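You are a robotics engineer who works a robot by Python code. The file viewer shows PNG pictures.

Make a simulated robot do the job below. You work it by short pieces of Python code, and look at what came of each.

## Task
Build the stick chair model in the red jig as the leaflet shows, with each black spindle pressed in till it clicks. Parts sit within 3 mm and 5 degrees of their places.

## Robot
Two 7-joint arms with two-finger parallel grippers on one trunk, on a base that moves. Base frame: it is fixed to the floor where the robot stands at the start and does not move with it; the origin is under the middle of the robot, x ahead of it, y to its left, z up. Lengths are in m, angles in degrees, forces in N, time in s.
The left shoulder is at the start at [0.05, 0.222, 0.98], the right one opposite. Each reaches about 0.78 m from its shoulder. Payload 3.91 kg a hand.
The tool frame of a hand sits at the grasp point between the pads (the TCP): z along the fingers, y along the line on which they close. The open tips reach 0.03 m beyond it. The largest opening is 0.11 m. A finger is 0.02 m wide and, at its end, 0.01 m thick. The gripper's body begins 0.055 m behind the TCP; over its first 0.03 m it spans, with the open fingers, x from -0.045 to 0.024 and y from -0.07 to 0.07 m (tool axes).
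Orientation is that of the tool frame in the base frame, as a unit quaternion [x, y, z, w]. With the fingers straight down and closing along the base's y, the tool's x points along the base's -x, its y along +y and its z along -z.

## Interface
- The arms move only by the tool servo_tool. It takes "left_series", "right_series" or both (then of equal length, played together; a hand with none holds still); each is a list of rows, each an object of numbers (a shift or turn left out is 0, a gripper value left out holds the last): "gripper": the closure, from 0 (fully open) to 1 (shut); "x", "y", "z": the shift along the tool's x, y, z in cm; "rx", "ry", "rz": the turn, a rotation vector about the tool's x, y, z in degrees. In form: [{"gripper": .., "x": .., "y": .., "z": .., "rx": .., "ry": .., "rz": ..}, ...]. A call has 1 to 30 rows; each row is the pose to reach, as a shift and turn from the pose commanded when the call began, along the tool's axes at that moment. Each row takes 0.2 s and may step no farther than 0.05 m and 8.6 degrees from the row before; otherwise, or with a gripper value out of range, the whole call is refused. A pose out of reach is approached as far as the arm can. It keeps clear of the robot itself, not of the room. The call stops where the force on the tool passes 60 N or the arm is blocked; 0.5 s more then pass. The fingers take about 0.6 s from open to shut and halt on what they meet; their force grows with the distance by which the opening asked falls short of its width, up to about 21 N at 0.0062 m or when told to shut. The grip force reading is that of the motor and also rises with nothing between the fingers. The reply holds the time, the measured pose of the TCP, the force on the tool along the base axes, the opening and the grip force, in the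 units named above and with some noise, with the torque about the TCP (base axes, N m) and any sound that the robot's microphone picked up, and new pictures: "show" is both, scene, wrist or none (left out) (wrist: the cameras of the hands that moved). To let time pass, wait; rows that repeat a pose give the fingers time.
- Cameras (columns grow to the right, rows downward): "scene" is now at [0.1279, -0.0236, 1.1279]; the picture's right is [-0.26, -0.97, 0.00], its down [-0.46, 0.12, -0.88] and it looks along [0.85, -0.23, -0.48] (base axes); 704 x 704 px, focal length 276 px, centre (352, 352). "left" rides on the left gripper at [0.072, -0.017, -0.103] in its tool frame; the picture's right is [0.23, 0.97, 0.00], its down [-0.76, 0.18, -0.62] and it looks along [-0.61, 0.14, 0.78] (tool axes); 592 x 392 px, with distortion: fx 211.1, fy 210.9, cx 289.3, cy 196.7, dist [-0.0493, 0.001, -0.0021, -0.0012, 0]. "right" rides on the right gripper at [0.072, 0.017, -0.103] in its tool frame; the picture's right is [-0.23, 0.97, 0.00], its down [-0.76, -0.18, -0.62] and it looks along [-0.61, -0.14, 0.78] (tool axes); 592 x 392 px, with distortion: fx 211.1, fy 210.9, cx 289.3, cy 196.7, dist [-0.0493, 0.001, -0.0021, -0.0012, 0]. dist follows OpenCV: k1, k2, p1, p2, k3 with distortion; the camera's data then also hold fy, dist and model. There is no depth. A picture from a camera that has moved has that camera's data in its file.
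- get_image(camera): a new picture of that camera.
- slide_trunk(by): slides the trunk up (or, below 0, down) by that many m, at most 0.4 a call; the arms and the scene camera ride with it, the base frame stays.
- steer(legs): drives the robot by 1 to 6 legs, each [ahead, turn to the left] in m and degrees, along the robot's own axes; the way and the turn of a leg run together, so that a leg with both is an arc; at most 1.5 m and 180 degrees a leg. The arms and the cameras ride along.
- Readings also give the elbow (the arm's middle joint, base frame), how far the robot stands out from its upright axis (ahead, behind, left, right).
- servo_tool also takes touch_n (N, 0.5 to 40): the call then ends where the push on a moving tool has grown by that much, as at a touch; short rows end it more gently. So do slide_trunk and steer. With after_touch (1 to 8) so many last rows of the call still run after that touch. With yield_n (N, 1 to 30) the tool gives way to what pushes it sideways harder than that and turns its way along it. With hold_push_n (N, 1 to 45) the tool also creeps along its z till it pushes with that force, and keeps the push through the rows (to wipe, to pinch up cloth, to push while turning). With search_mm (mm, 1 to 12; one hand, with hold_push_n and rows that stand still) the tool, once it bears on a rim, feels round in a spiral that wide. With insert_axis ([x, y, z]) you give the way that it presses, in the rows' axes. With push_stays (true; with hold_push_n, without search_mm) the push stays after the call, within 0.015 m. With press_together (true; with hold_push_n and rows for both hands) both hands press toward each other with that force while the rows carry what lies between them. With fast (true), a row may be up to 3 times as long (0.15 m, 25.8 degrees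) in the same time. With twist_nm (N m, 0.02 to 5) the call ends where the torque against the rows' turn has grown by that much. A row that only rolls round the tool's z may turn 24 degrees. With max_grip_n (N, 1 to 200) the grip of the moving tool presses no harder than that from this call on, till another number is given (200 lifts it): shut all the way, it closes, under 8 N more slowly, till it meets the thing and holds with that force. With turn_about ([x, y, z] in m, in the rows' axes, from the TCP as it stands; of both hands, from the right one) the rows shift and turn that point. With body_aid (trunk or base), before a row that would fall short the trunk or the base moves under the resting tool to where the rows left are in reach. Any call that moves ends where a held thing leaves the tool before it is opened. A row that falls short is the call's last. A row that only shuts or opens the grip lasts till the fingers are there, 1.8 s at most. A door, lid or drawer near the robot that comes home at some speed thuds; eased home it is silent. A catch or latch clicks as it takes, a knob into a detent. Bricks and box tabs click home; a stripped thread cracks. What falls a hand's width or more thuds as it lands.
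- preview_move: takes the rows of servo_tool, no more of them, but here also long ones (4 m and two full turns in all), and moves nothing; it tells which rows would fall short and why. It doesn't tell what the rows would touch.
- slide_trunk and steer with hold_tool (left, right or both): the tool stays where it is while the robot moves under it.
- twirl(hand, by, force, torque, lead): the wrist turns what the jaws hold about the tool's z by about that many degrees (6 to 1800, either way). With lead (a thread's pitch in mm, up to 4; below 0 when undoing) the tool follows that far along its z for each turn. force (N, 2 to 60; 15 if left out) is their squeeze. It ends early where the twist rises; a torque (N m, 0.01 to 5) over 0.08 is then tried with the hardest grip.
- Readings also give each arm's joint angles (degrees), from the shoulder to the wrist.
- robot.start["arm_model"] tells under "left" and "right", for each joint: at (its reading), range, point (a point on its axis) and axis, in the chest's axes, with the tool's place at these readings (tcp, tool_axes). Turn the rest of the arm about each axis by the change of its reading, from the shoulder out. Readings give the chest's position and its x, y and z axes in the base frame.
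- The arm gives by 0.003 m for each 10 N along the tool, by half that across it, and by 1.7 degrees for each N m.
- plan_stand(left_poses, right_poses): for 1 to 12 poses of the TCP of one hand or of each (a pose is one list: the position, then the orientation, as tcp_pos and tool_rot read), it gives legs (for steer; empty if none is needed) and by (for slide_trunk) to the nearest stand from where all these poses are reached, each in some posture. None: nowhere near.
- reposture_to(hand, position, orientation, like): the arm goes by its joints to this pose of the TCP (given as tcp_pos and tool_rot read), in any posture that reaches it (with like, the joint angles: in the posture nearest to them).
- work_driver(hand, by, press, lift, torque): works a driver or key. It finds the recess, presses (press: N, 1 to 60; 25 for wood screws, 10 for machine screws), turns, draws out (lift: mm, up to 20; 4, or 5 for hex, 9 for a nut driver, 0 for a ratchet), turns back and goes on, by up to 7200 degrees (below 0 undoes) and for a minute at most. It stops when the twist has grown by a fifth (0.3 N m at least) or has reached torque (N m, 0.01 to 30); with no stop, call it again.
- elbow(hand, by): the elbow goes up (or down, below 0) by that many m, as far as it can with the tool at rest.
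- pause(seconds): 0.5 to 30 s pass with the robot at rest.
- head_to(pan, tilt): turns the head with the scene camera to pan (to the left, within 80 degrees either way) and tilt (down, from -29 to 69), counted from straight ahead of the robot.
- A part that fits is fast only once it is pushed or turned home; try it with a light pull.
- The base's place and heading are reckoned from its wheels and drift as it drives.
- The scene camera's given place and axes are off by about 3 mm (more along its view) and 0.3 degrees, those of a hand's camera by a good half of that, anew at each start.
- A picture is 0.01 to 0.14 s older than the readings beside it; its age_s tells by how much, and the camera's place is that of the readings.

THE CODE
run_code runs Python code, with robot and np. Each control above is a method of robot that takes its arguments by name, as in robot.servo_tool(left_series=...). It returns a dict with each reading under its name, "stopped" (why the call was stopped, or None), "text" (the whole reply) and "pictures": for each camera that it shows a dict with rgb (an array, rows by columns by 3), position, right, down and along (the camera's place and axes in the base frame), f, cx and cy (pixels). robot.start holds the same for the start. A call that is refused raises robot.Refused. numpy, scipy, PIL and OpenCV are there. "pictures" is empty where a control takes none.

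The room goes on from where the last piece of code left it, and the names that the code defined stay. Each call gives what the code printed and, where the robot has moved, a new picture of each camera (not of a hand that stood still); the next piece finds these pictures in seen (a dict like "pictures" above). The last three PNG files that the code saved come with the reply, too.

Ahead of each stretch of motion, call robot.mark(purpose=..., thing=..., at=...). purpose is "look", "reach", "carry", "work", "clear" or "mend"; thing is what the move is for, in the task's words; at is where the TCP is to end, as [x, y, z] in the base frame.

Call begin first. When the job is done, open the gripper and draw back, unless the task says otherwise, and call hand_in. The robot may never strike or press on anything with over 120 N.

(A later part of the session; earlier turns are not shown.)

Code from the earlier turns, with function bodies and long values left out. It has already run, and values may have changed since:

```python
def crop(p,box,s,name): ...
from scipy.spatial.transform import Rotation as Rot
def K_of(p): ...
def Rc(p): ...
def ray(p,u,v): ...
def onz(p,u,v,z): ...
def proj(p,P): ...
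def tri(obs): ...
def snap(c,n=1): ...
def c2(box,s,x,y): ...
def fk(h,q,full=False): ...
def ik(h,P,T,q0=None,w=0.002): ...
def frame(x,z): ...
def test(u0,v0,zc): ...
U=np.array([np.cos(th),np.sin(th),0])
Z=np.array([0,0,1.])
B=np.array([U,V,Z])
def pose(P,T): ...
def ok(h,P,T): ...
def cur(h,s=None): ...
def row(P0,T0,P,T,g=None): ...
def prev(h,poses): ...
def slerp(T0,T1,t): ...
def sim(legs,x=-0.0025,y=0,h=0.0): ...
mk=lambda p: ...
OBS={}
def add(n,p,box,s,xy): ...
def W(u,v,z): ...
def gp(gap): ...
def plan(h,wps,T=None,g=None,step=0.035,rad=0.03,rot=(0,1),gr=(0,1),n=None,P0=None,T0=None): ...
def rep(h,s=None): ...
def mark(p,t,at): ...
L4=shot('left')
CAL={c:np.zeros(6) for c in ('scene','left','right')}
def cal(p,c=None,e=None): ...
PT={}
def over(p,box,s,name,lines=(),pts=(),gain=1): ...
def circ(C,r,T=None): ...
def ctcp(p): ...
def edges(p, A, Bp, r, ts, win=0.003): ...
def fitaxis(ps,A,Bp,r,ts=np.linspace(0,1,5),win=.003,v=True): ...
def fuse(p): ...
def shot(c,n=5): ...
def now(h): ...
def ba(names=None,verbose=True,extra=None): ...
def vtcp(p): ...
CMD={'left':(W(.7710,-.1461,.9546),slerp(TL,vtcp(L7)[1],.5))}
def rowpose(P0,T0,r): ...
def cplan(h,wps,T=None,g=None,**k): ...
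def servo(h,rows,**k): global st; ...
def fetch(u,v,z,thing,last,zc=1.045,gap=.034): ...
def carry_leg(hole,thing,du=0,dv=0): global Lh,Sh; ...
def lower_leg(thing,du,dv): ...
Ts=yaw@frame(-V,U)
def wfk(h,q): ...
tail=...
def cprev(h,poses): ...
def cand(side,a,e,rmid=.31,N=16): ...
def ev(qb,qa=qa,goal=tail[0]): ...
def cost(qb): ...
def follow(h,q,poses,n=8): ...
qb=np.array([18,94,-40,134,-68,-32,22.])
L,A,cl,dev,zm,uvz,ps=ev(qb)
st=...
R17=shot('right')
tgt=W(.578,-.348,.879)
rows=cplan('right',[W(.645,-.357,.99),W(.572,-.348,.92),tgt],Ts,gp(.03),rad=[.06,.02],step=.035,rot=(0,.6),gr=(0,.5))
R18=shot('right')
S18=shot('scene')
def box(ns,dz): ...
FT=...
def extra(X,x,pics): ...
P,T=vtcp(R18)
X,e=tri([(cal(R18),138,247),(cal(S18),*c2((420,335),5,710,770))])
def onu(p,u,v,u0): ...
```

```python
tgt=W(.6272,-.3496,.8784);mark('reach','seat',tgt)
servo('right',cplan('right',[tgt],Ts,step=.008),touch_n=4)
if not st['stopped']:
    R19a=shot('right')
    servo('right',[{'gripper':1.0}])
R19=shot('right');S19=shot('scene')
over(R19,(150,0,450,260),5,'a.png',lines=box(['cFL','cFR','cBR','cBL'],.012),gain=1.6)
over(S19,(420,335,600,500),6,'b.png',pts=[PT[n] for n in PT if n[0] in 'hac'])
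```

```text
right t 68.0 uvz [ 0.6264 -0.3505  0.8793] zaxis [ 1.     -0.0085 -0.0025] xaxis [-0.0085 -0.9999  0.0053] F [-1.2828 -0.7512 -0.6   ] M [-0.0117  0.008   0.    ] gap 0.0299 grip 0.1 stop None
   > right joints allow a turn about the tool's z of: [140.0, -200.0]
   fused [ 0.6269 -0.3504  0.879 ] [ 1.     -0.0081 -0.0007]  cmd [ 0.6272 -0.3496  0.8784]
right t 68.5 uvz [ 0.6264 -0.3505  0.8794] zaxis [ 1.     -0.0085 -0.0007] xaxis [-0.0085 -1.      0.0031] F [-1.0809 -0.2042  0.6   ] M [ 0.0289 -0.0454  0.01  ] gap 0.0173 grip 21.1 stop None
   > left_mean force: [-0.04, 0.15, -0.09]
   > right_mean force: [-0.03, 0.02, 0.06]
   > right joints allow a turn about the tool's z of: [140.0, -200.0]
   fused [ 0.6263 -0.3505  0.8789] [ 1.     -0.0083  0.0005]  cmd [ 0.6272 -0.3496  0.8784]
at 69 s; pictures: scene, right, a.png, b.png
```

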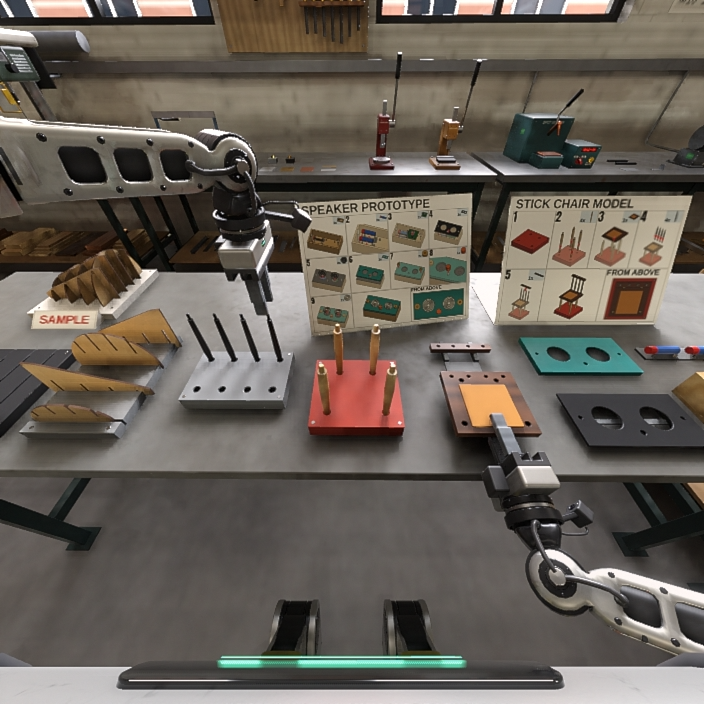

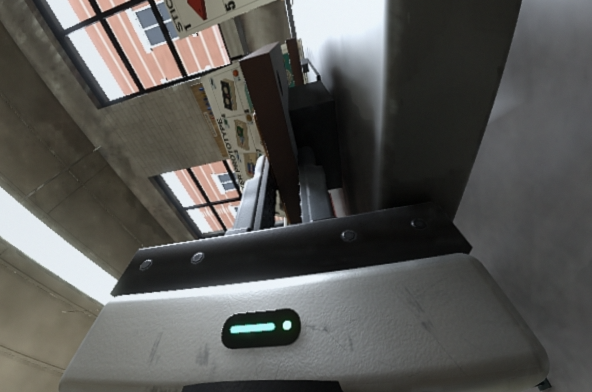

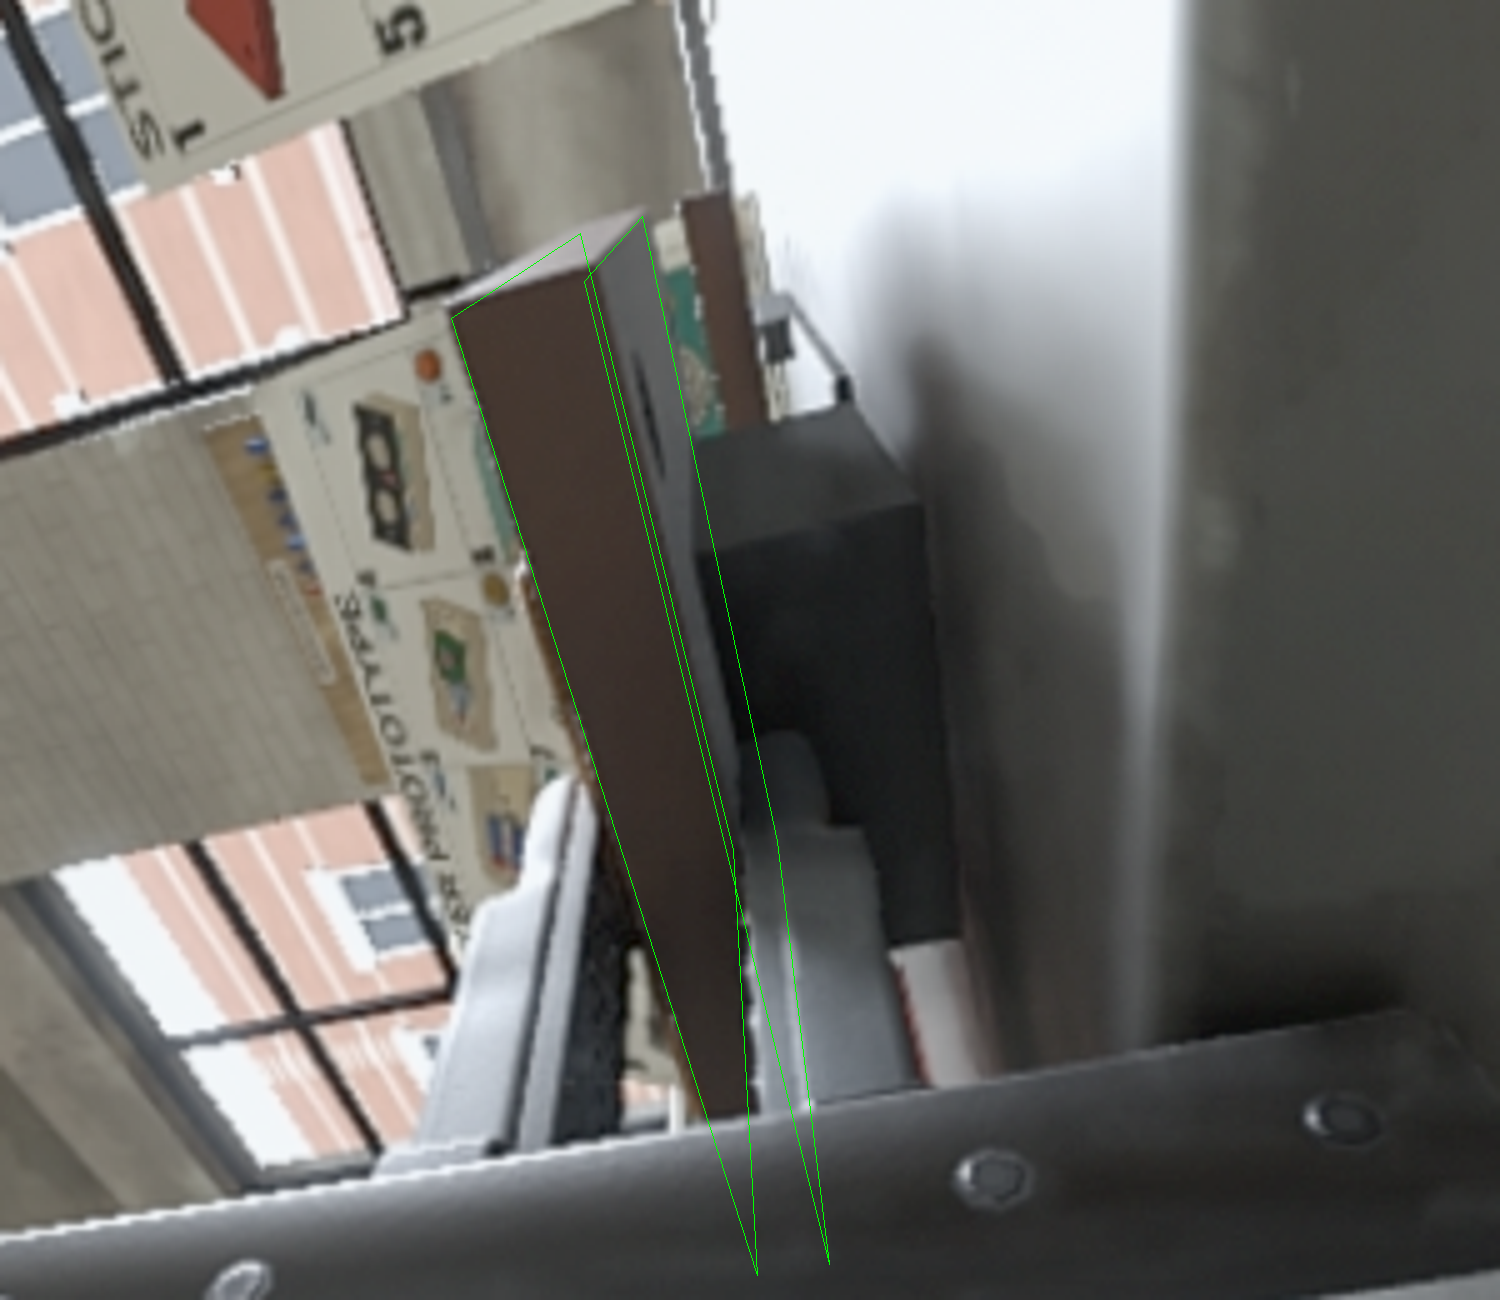

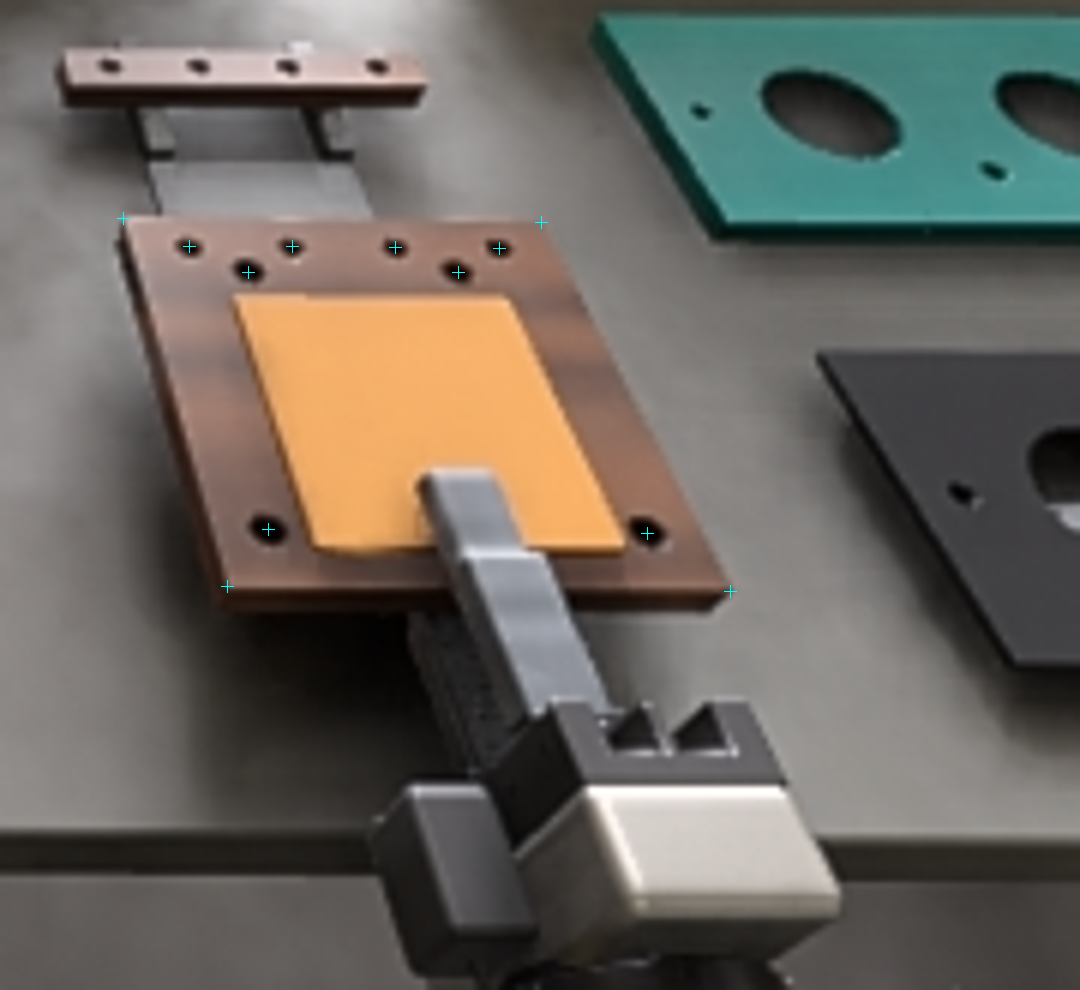

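```python
GS=CMD['right'];SEAT={n:PT[n].copy() for n in PT if n[0] in 'hacp'}
dS=np.mean([PT['j'+k]-PT['a'+k] for k in ('FL','FR','BL','BR')],0)*[1,1,0];print(B@dS)
fin=GS[0]+dS
mark('carry','seat',fin+Z*.113)
rows=cplan('right',[W(.6272,-.3496,.935),W(.672,-.285,1.022)],Ts,step=.025,rad=.02)
print(robot.preview_move(right_series=rows)['text'])
servo('right',rows);print(st['right_joint angles'])
R20=shot('right');S20=shot('scene')
def sbox(d,ns=['cFL','cFR','cBR','cBL'],dz=.012):
    a=np.array([SEAT[n]+d for n in ns+ns[:1]]);return [a,a-Z*dz]
d=CMD['right'][0]-GS[0]
over(R20,(150,0,450,260),5,'a.png',lines=sbox(d),gain=1.6)
over(S20,(300,290,560,450),6,'b.png',pts=[SEAT[n]+d for n in SEAT])
```

```text
[0.0326 0.2395 0.    ]
every row is in reach
right t 70.8 uvz [ 0.6733 -0.2869  1.0203] zaxis [ 1.     -0.0076 -0.0004] xaxis [-0.0076 -1.     -0.004 ] F [-0.2468  0.7675 -2.    ] M [-0.0204  0.1081  0.01  ] gap 0.0174 grip 20.4 stop None
   > right joints allow a turn about the tool's z of: [250.0, -180.0]
   fused [ 0.6725 -0.2868  1.0205] [ 1.     -0.0086  0.0003]  cmd [ 0.672 -0.285  1.022]
[12.2, 53.5, -56.0, 142.7, -49.0, -72.1, -8.2]
at 71 s; pictures: scene, right, a.png, b.png
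```

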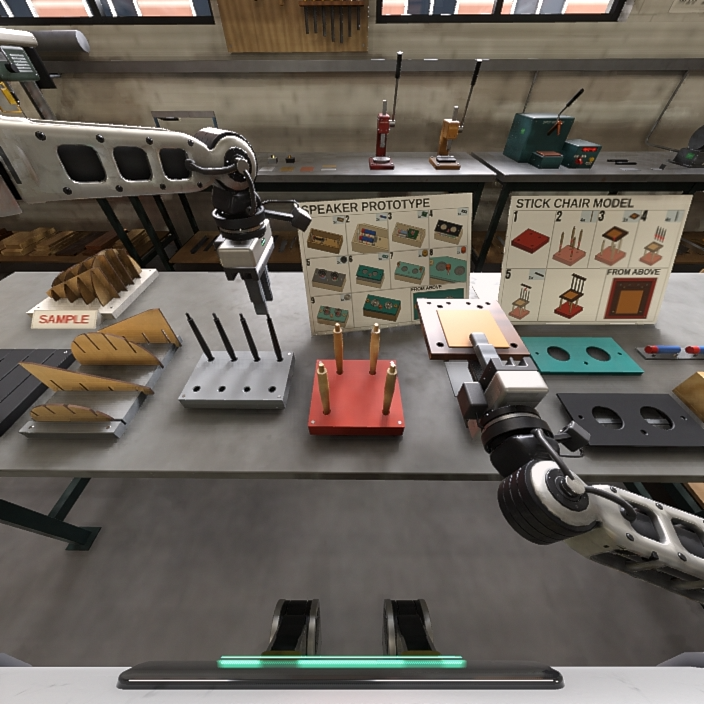

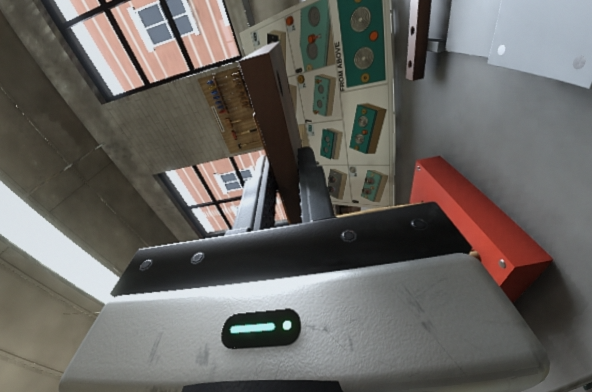

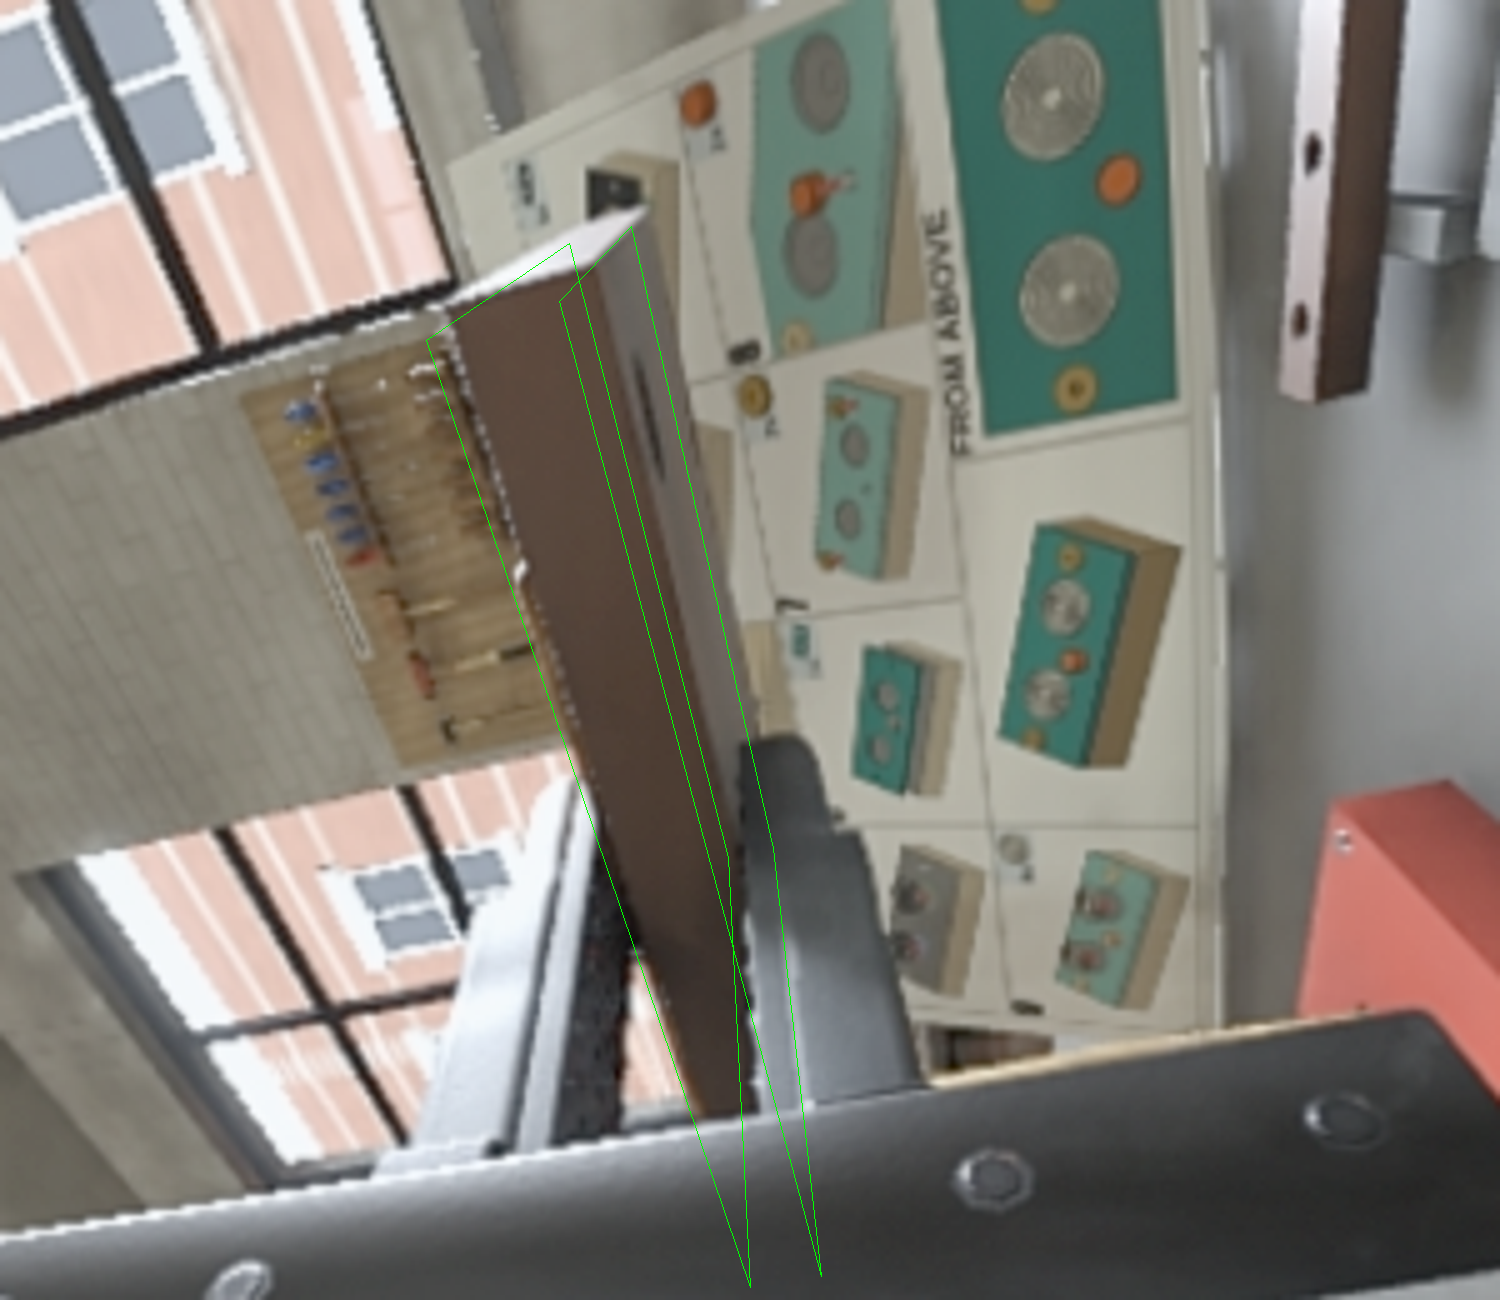

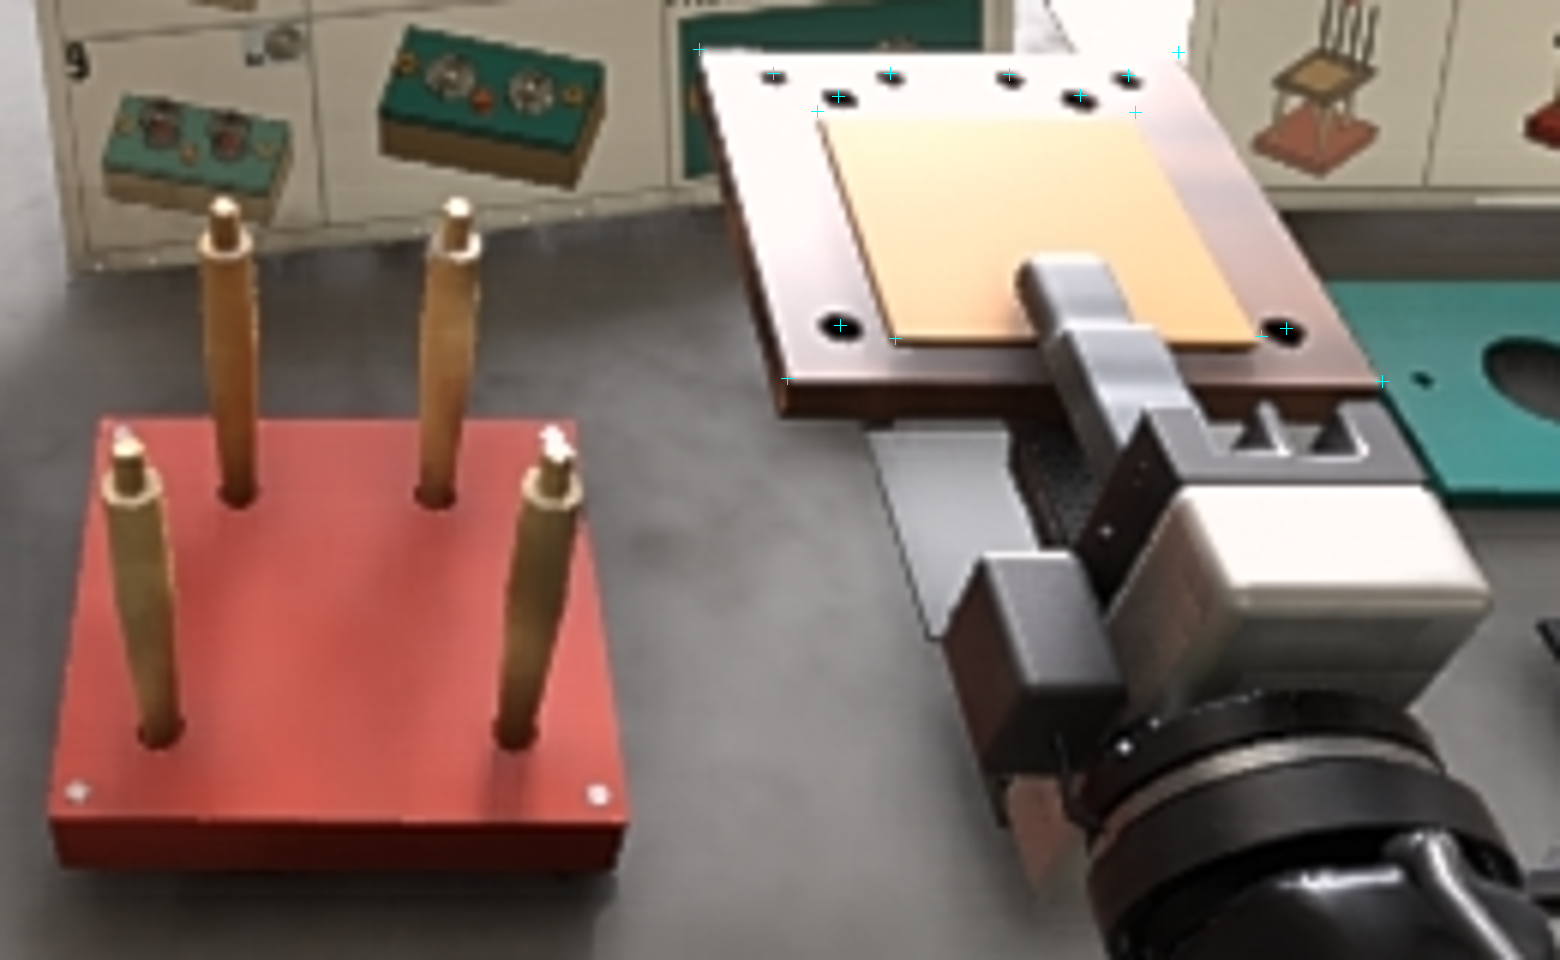

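```python
f=B@fin
rows=cplan('right',[W(.673,-.225,1.038),W(f[0],f[1]-.005,1.038),W(f[0],f[1],1.0125)],Ts,step=.022,rad=[.03,.02])
r=robot.preview_move(right_series=rows)['text'];print(r)
if 'every row' in r:
    servo('right',rows);print(st['right_joint angles'])
R21=shot('right');S21=shot('scene');L21=shot('left')
d=CMD['right'][0]-GS[0]
over(R21,(200,0,500,260),5,'a.png',lines=[[PT[n],PT[n]+Z*.14] for n in PT if n[0]=='j'],pts=[PT[n] for n in PT if n[0]=='k'],gain=1.6)
over(S21,(290,290,430,440),9,'b.png',pts=[SEAT[n]+d for n in SEAT if n[0] in 'ahc']+[PT[n] for n in PT if n[0] in 'k'])
```

```text
every row is in reach
right t 73.6 uvz [ 0.6605 -0.1084  1.0118] zaxis [ 1.     -0.0096  0.0016] xaxis [-0.0096 -0.9999 -0.0042] F [ 0.571   0.2097 -1.3   ] M [-0.0026  0.1216  0.    ] gap 0.0174 grip 20.9 stop None
   > right joints allow a turn about the tool's z of: [70.0, -170.0]
   fused [ 0.6598 -0.1095  1.0116] [ 1.     -0.0092  0.002 ]  cmd [ 0.6598 -0.1101  1.0125]
[18.7, 13.0, -72.4, 124.6, -62.8, -83.8, -25.9]
at 74 s; pictures: scene, right, a.png, b.png
```

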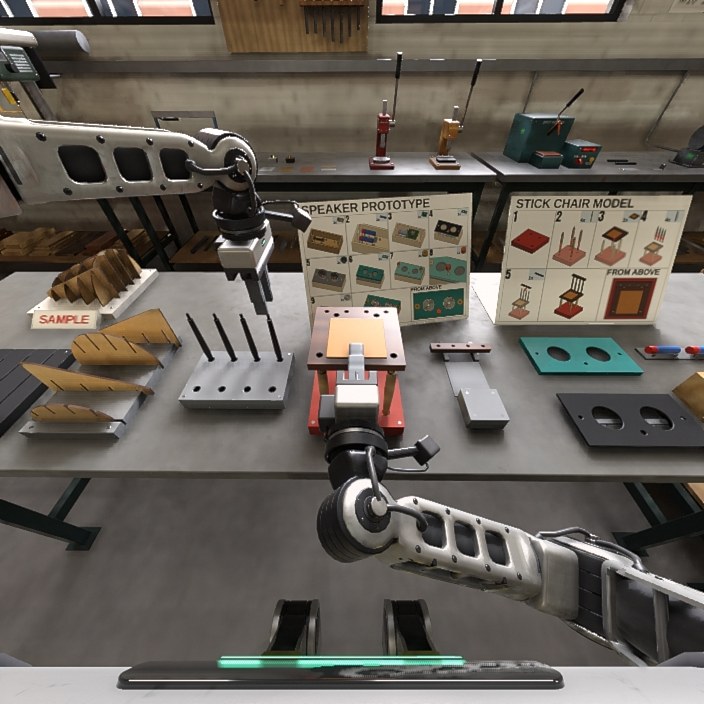

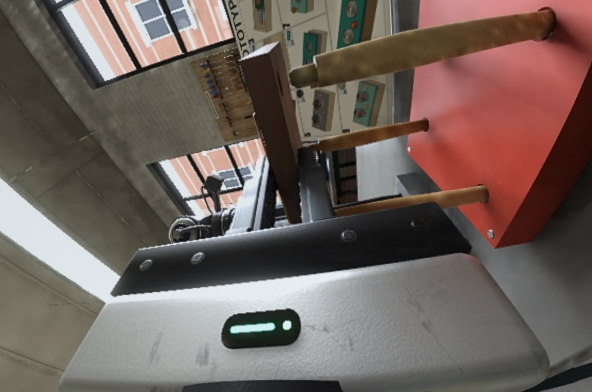

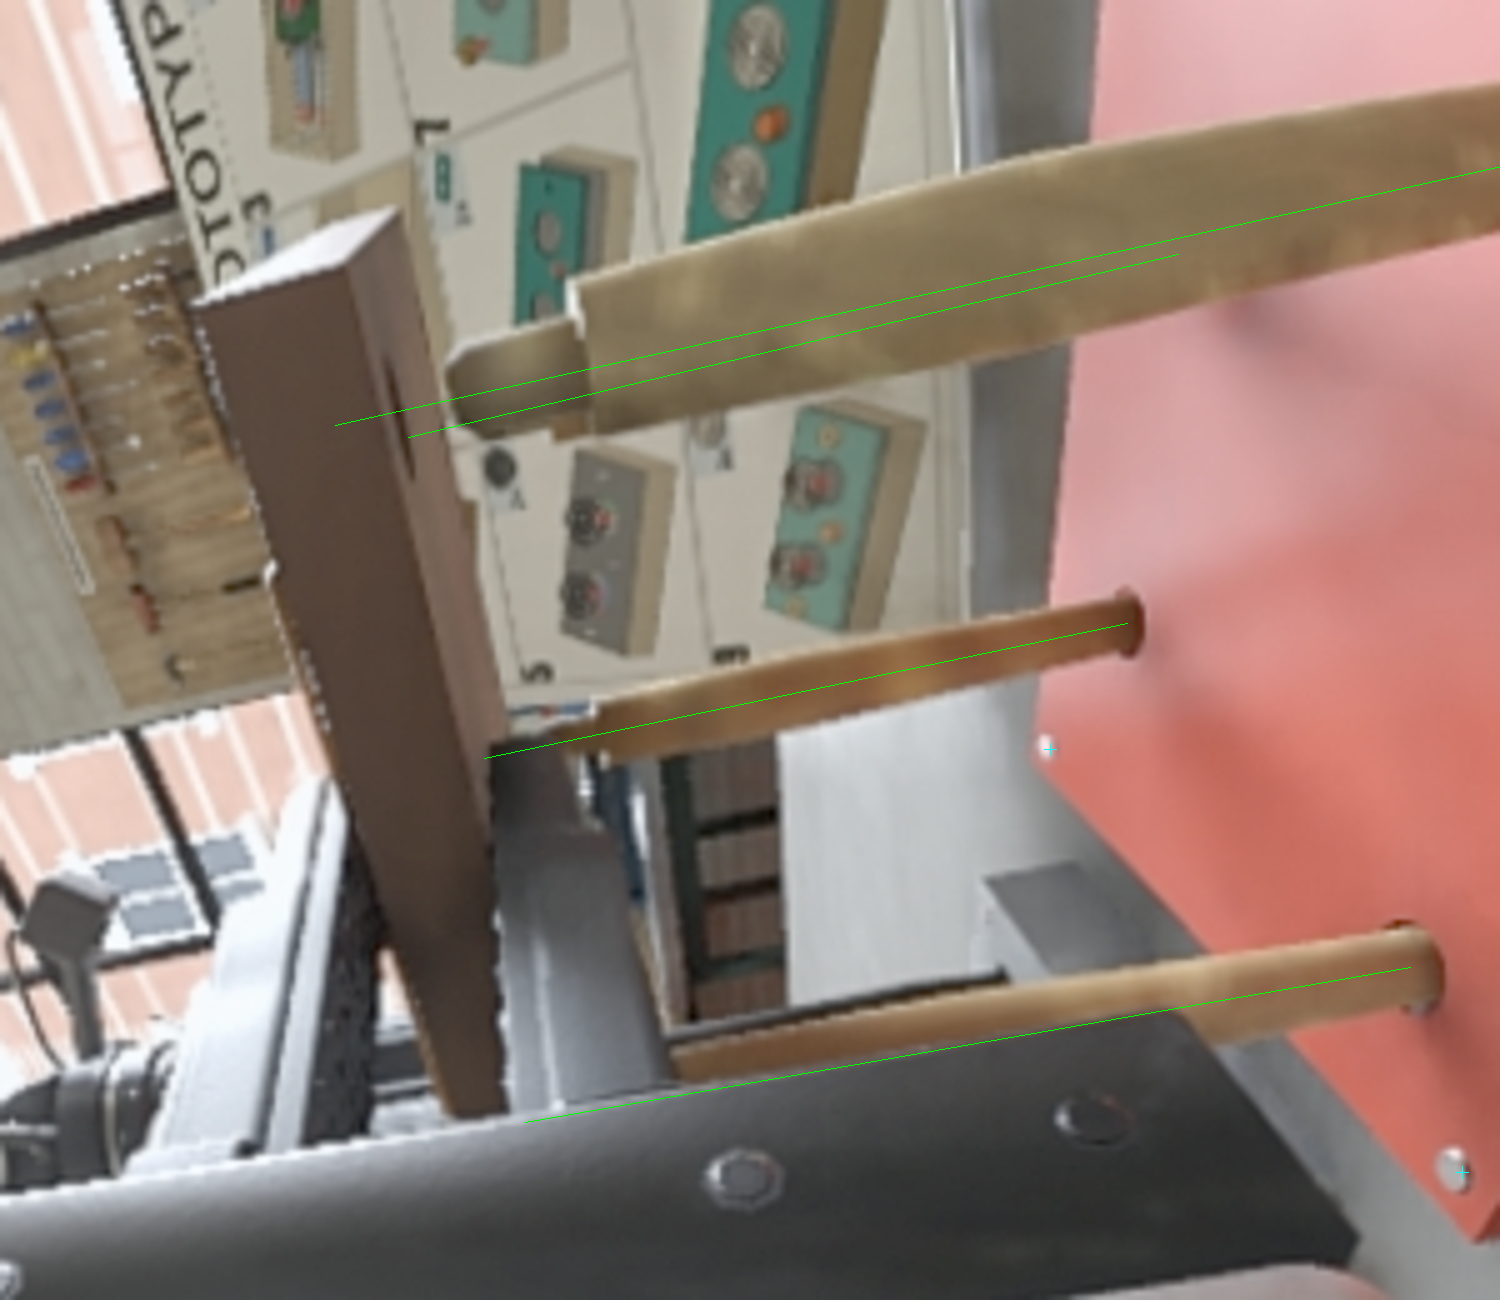

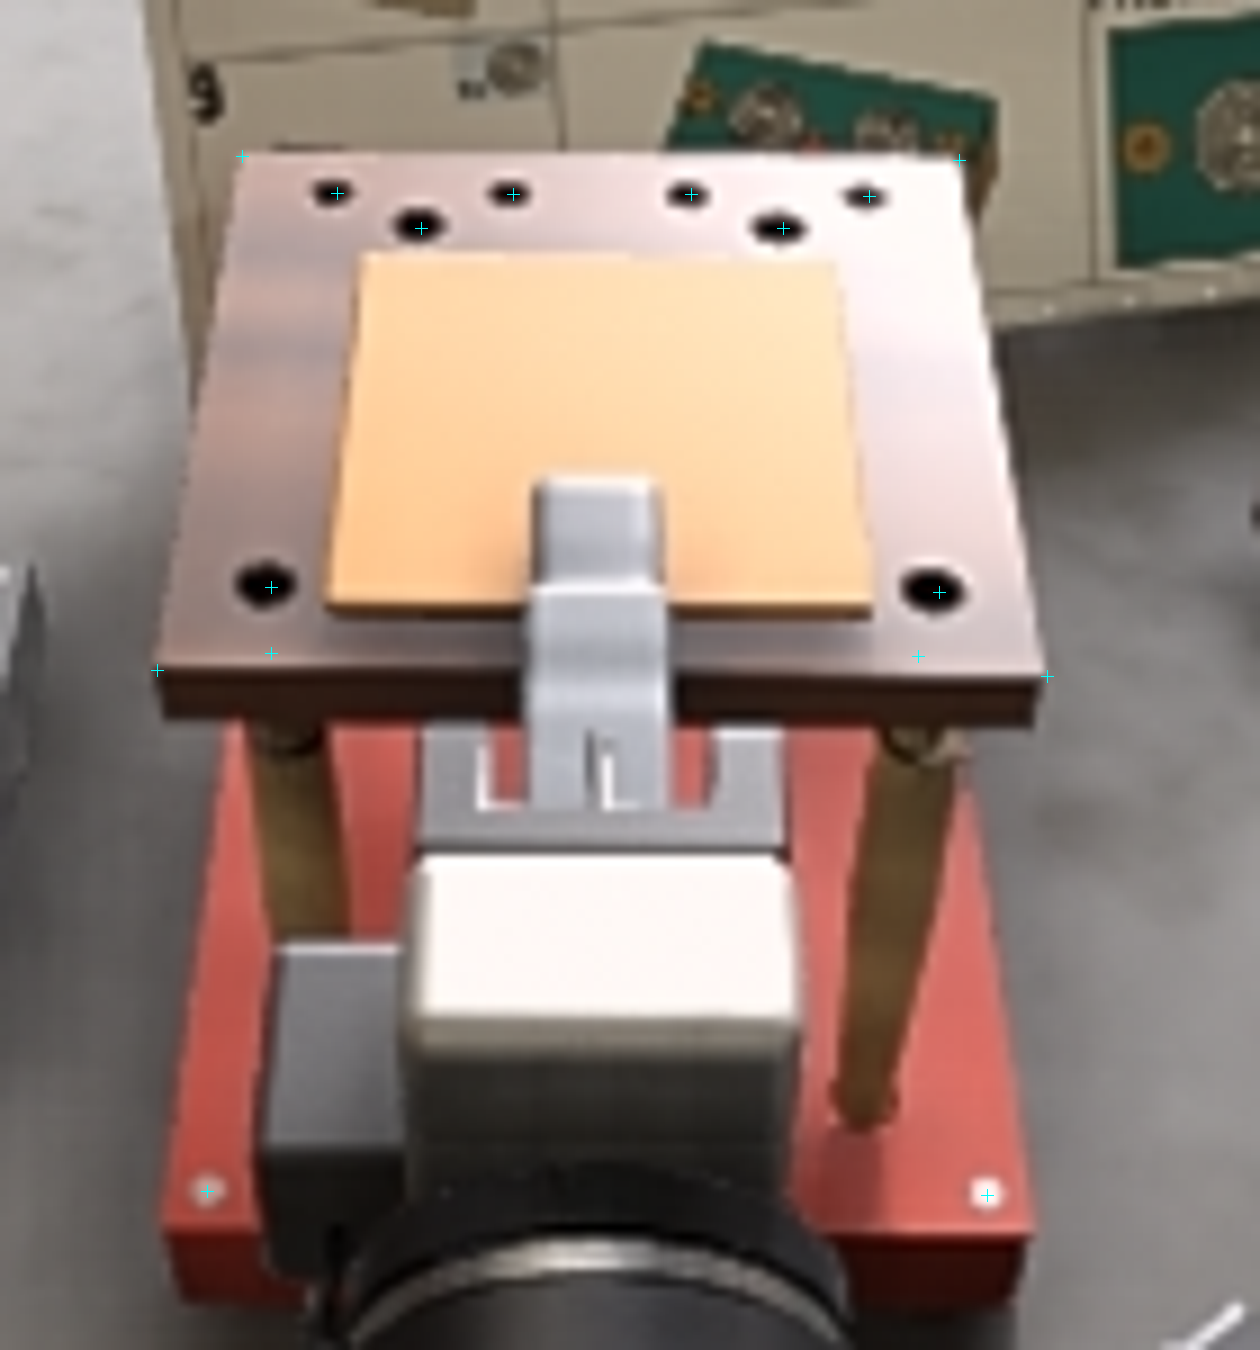

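```python
a=CMD['right'][0]*[1,1,0]+W(-.0002,-.0008,0);mark('carry','seat',a+Z*.992)
servo('right',cplan('right',[a+Z*1.009,a+Z*.987],Ts,rad=.001,step=.003),touch_n=8)
R22=shot('right');S22=shot('scene')
d=dS+Z*.113
over(R22,(200,0,500,260),5,'a.png',gain=1.6)
over(S22,(290,290,430,440),9,'b.png',pts=[SEAT[n]+d for n in SEAT if n[0] in 'hc']+[PT[n] for n in PT if n[0] in 'k'])
```

```text
right t 76.4 uvz [ 0.6583 -0.1106  0.9915] zaxis [ 0.9999 -0.0065  0.0089] xaxis [-0.0065 -1.     -0.0019] F [-0.1911  0.4727  0.2   ] M [-0.0125  0.1198 -0.02  ] gap 0.0174 grip 21.3 stop stopped in row 12 (right hand): the force on the tool changed by as much as was asked; the commanded pose now lies on the row's line, as far along as the tool got
   > right joints allow a turn about the tool's z of: [70.0, -170.0]
   > stopped in row 12 (right hand): the force on the tool changed by as much as was asked; the commanded pose now lies on the row's line, as far along as the tool got
   fused [ 0.6583 -0.1107  0.9919] [ 0.9999 -0.0076  0.0095]  cmd [ 0.6596 -0.1109  0.992 ]
at 76 s; pictures: scene, right, a.png, b.png
```

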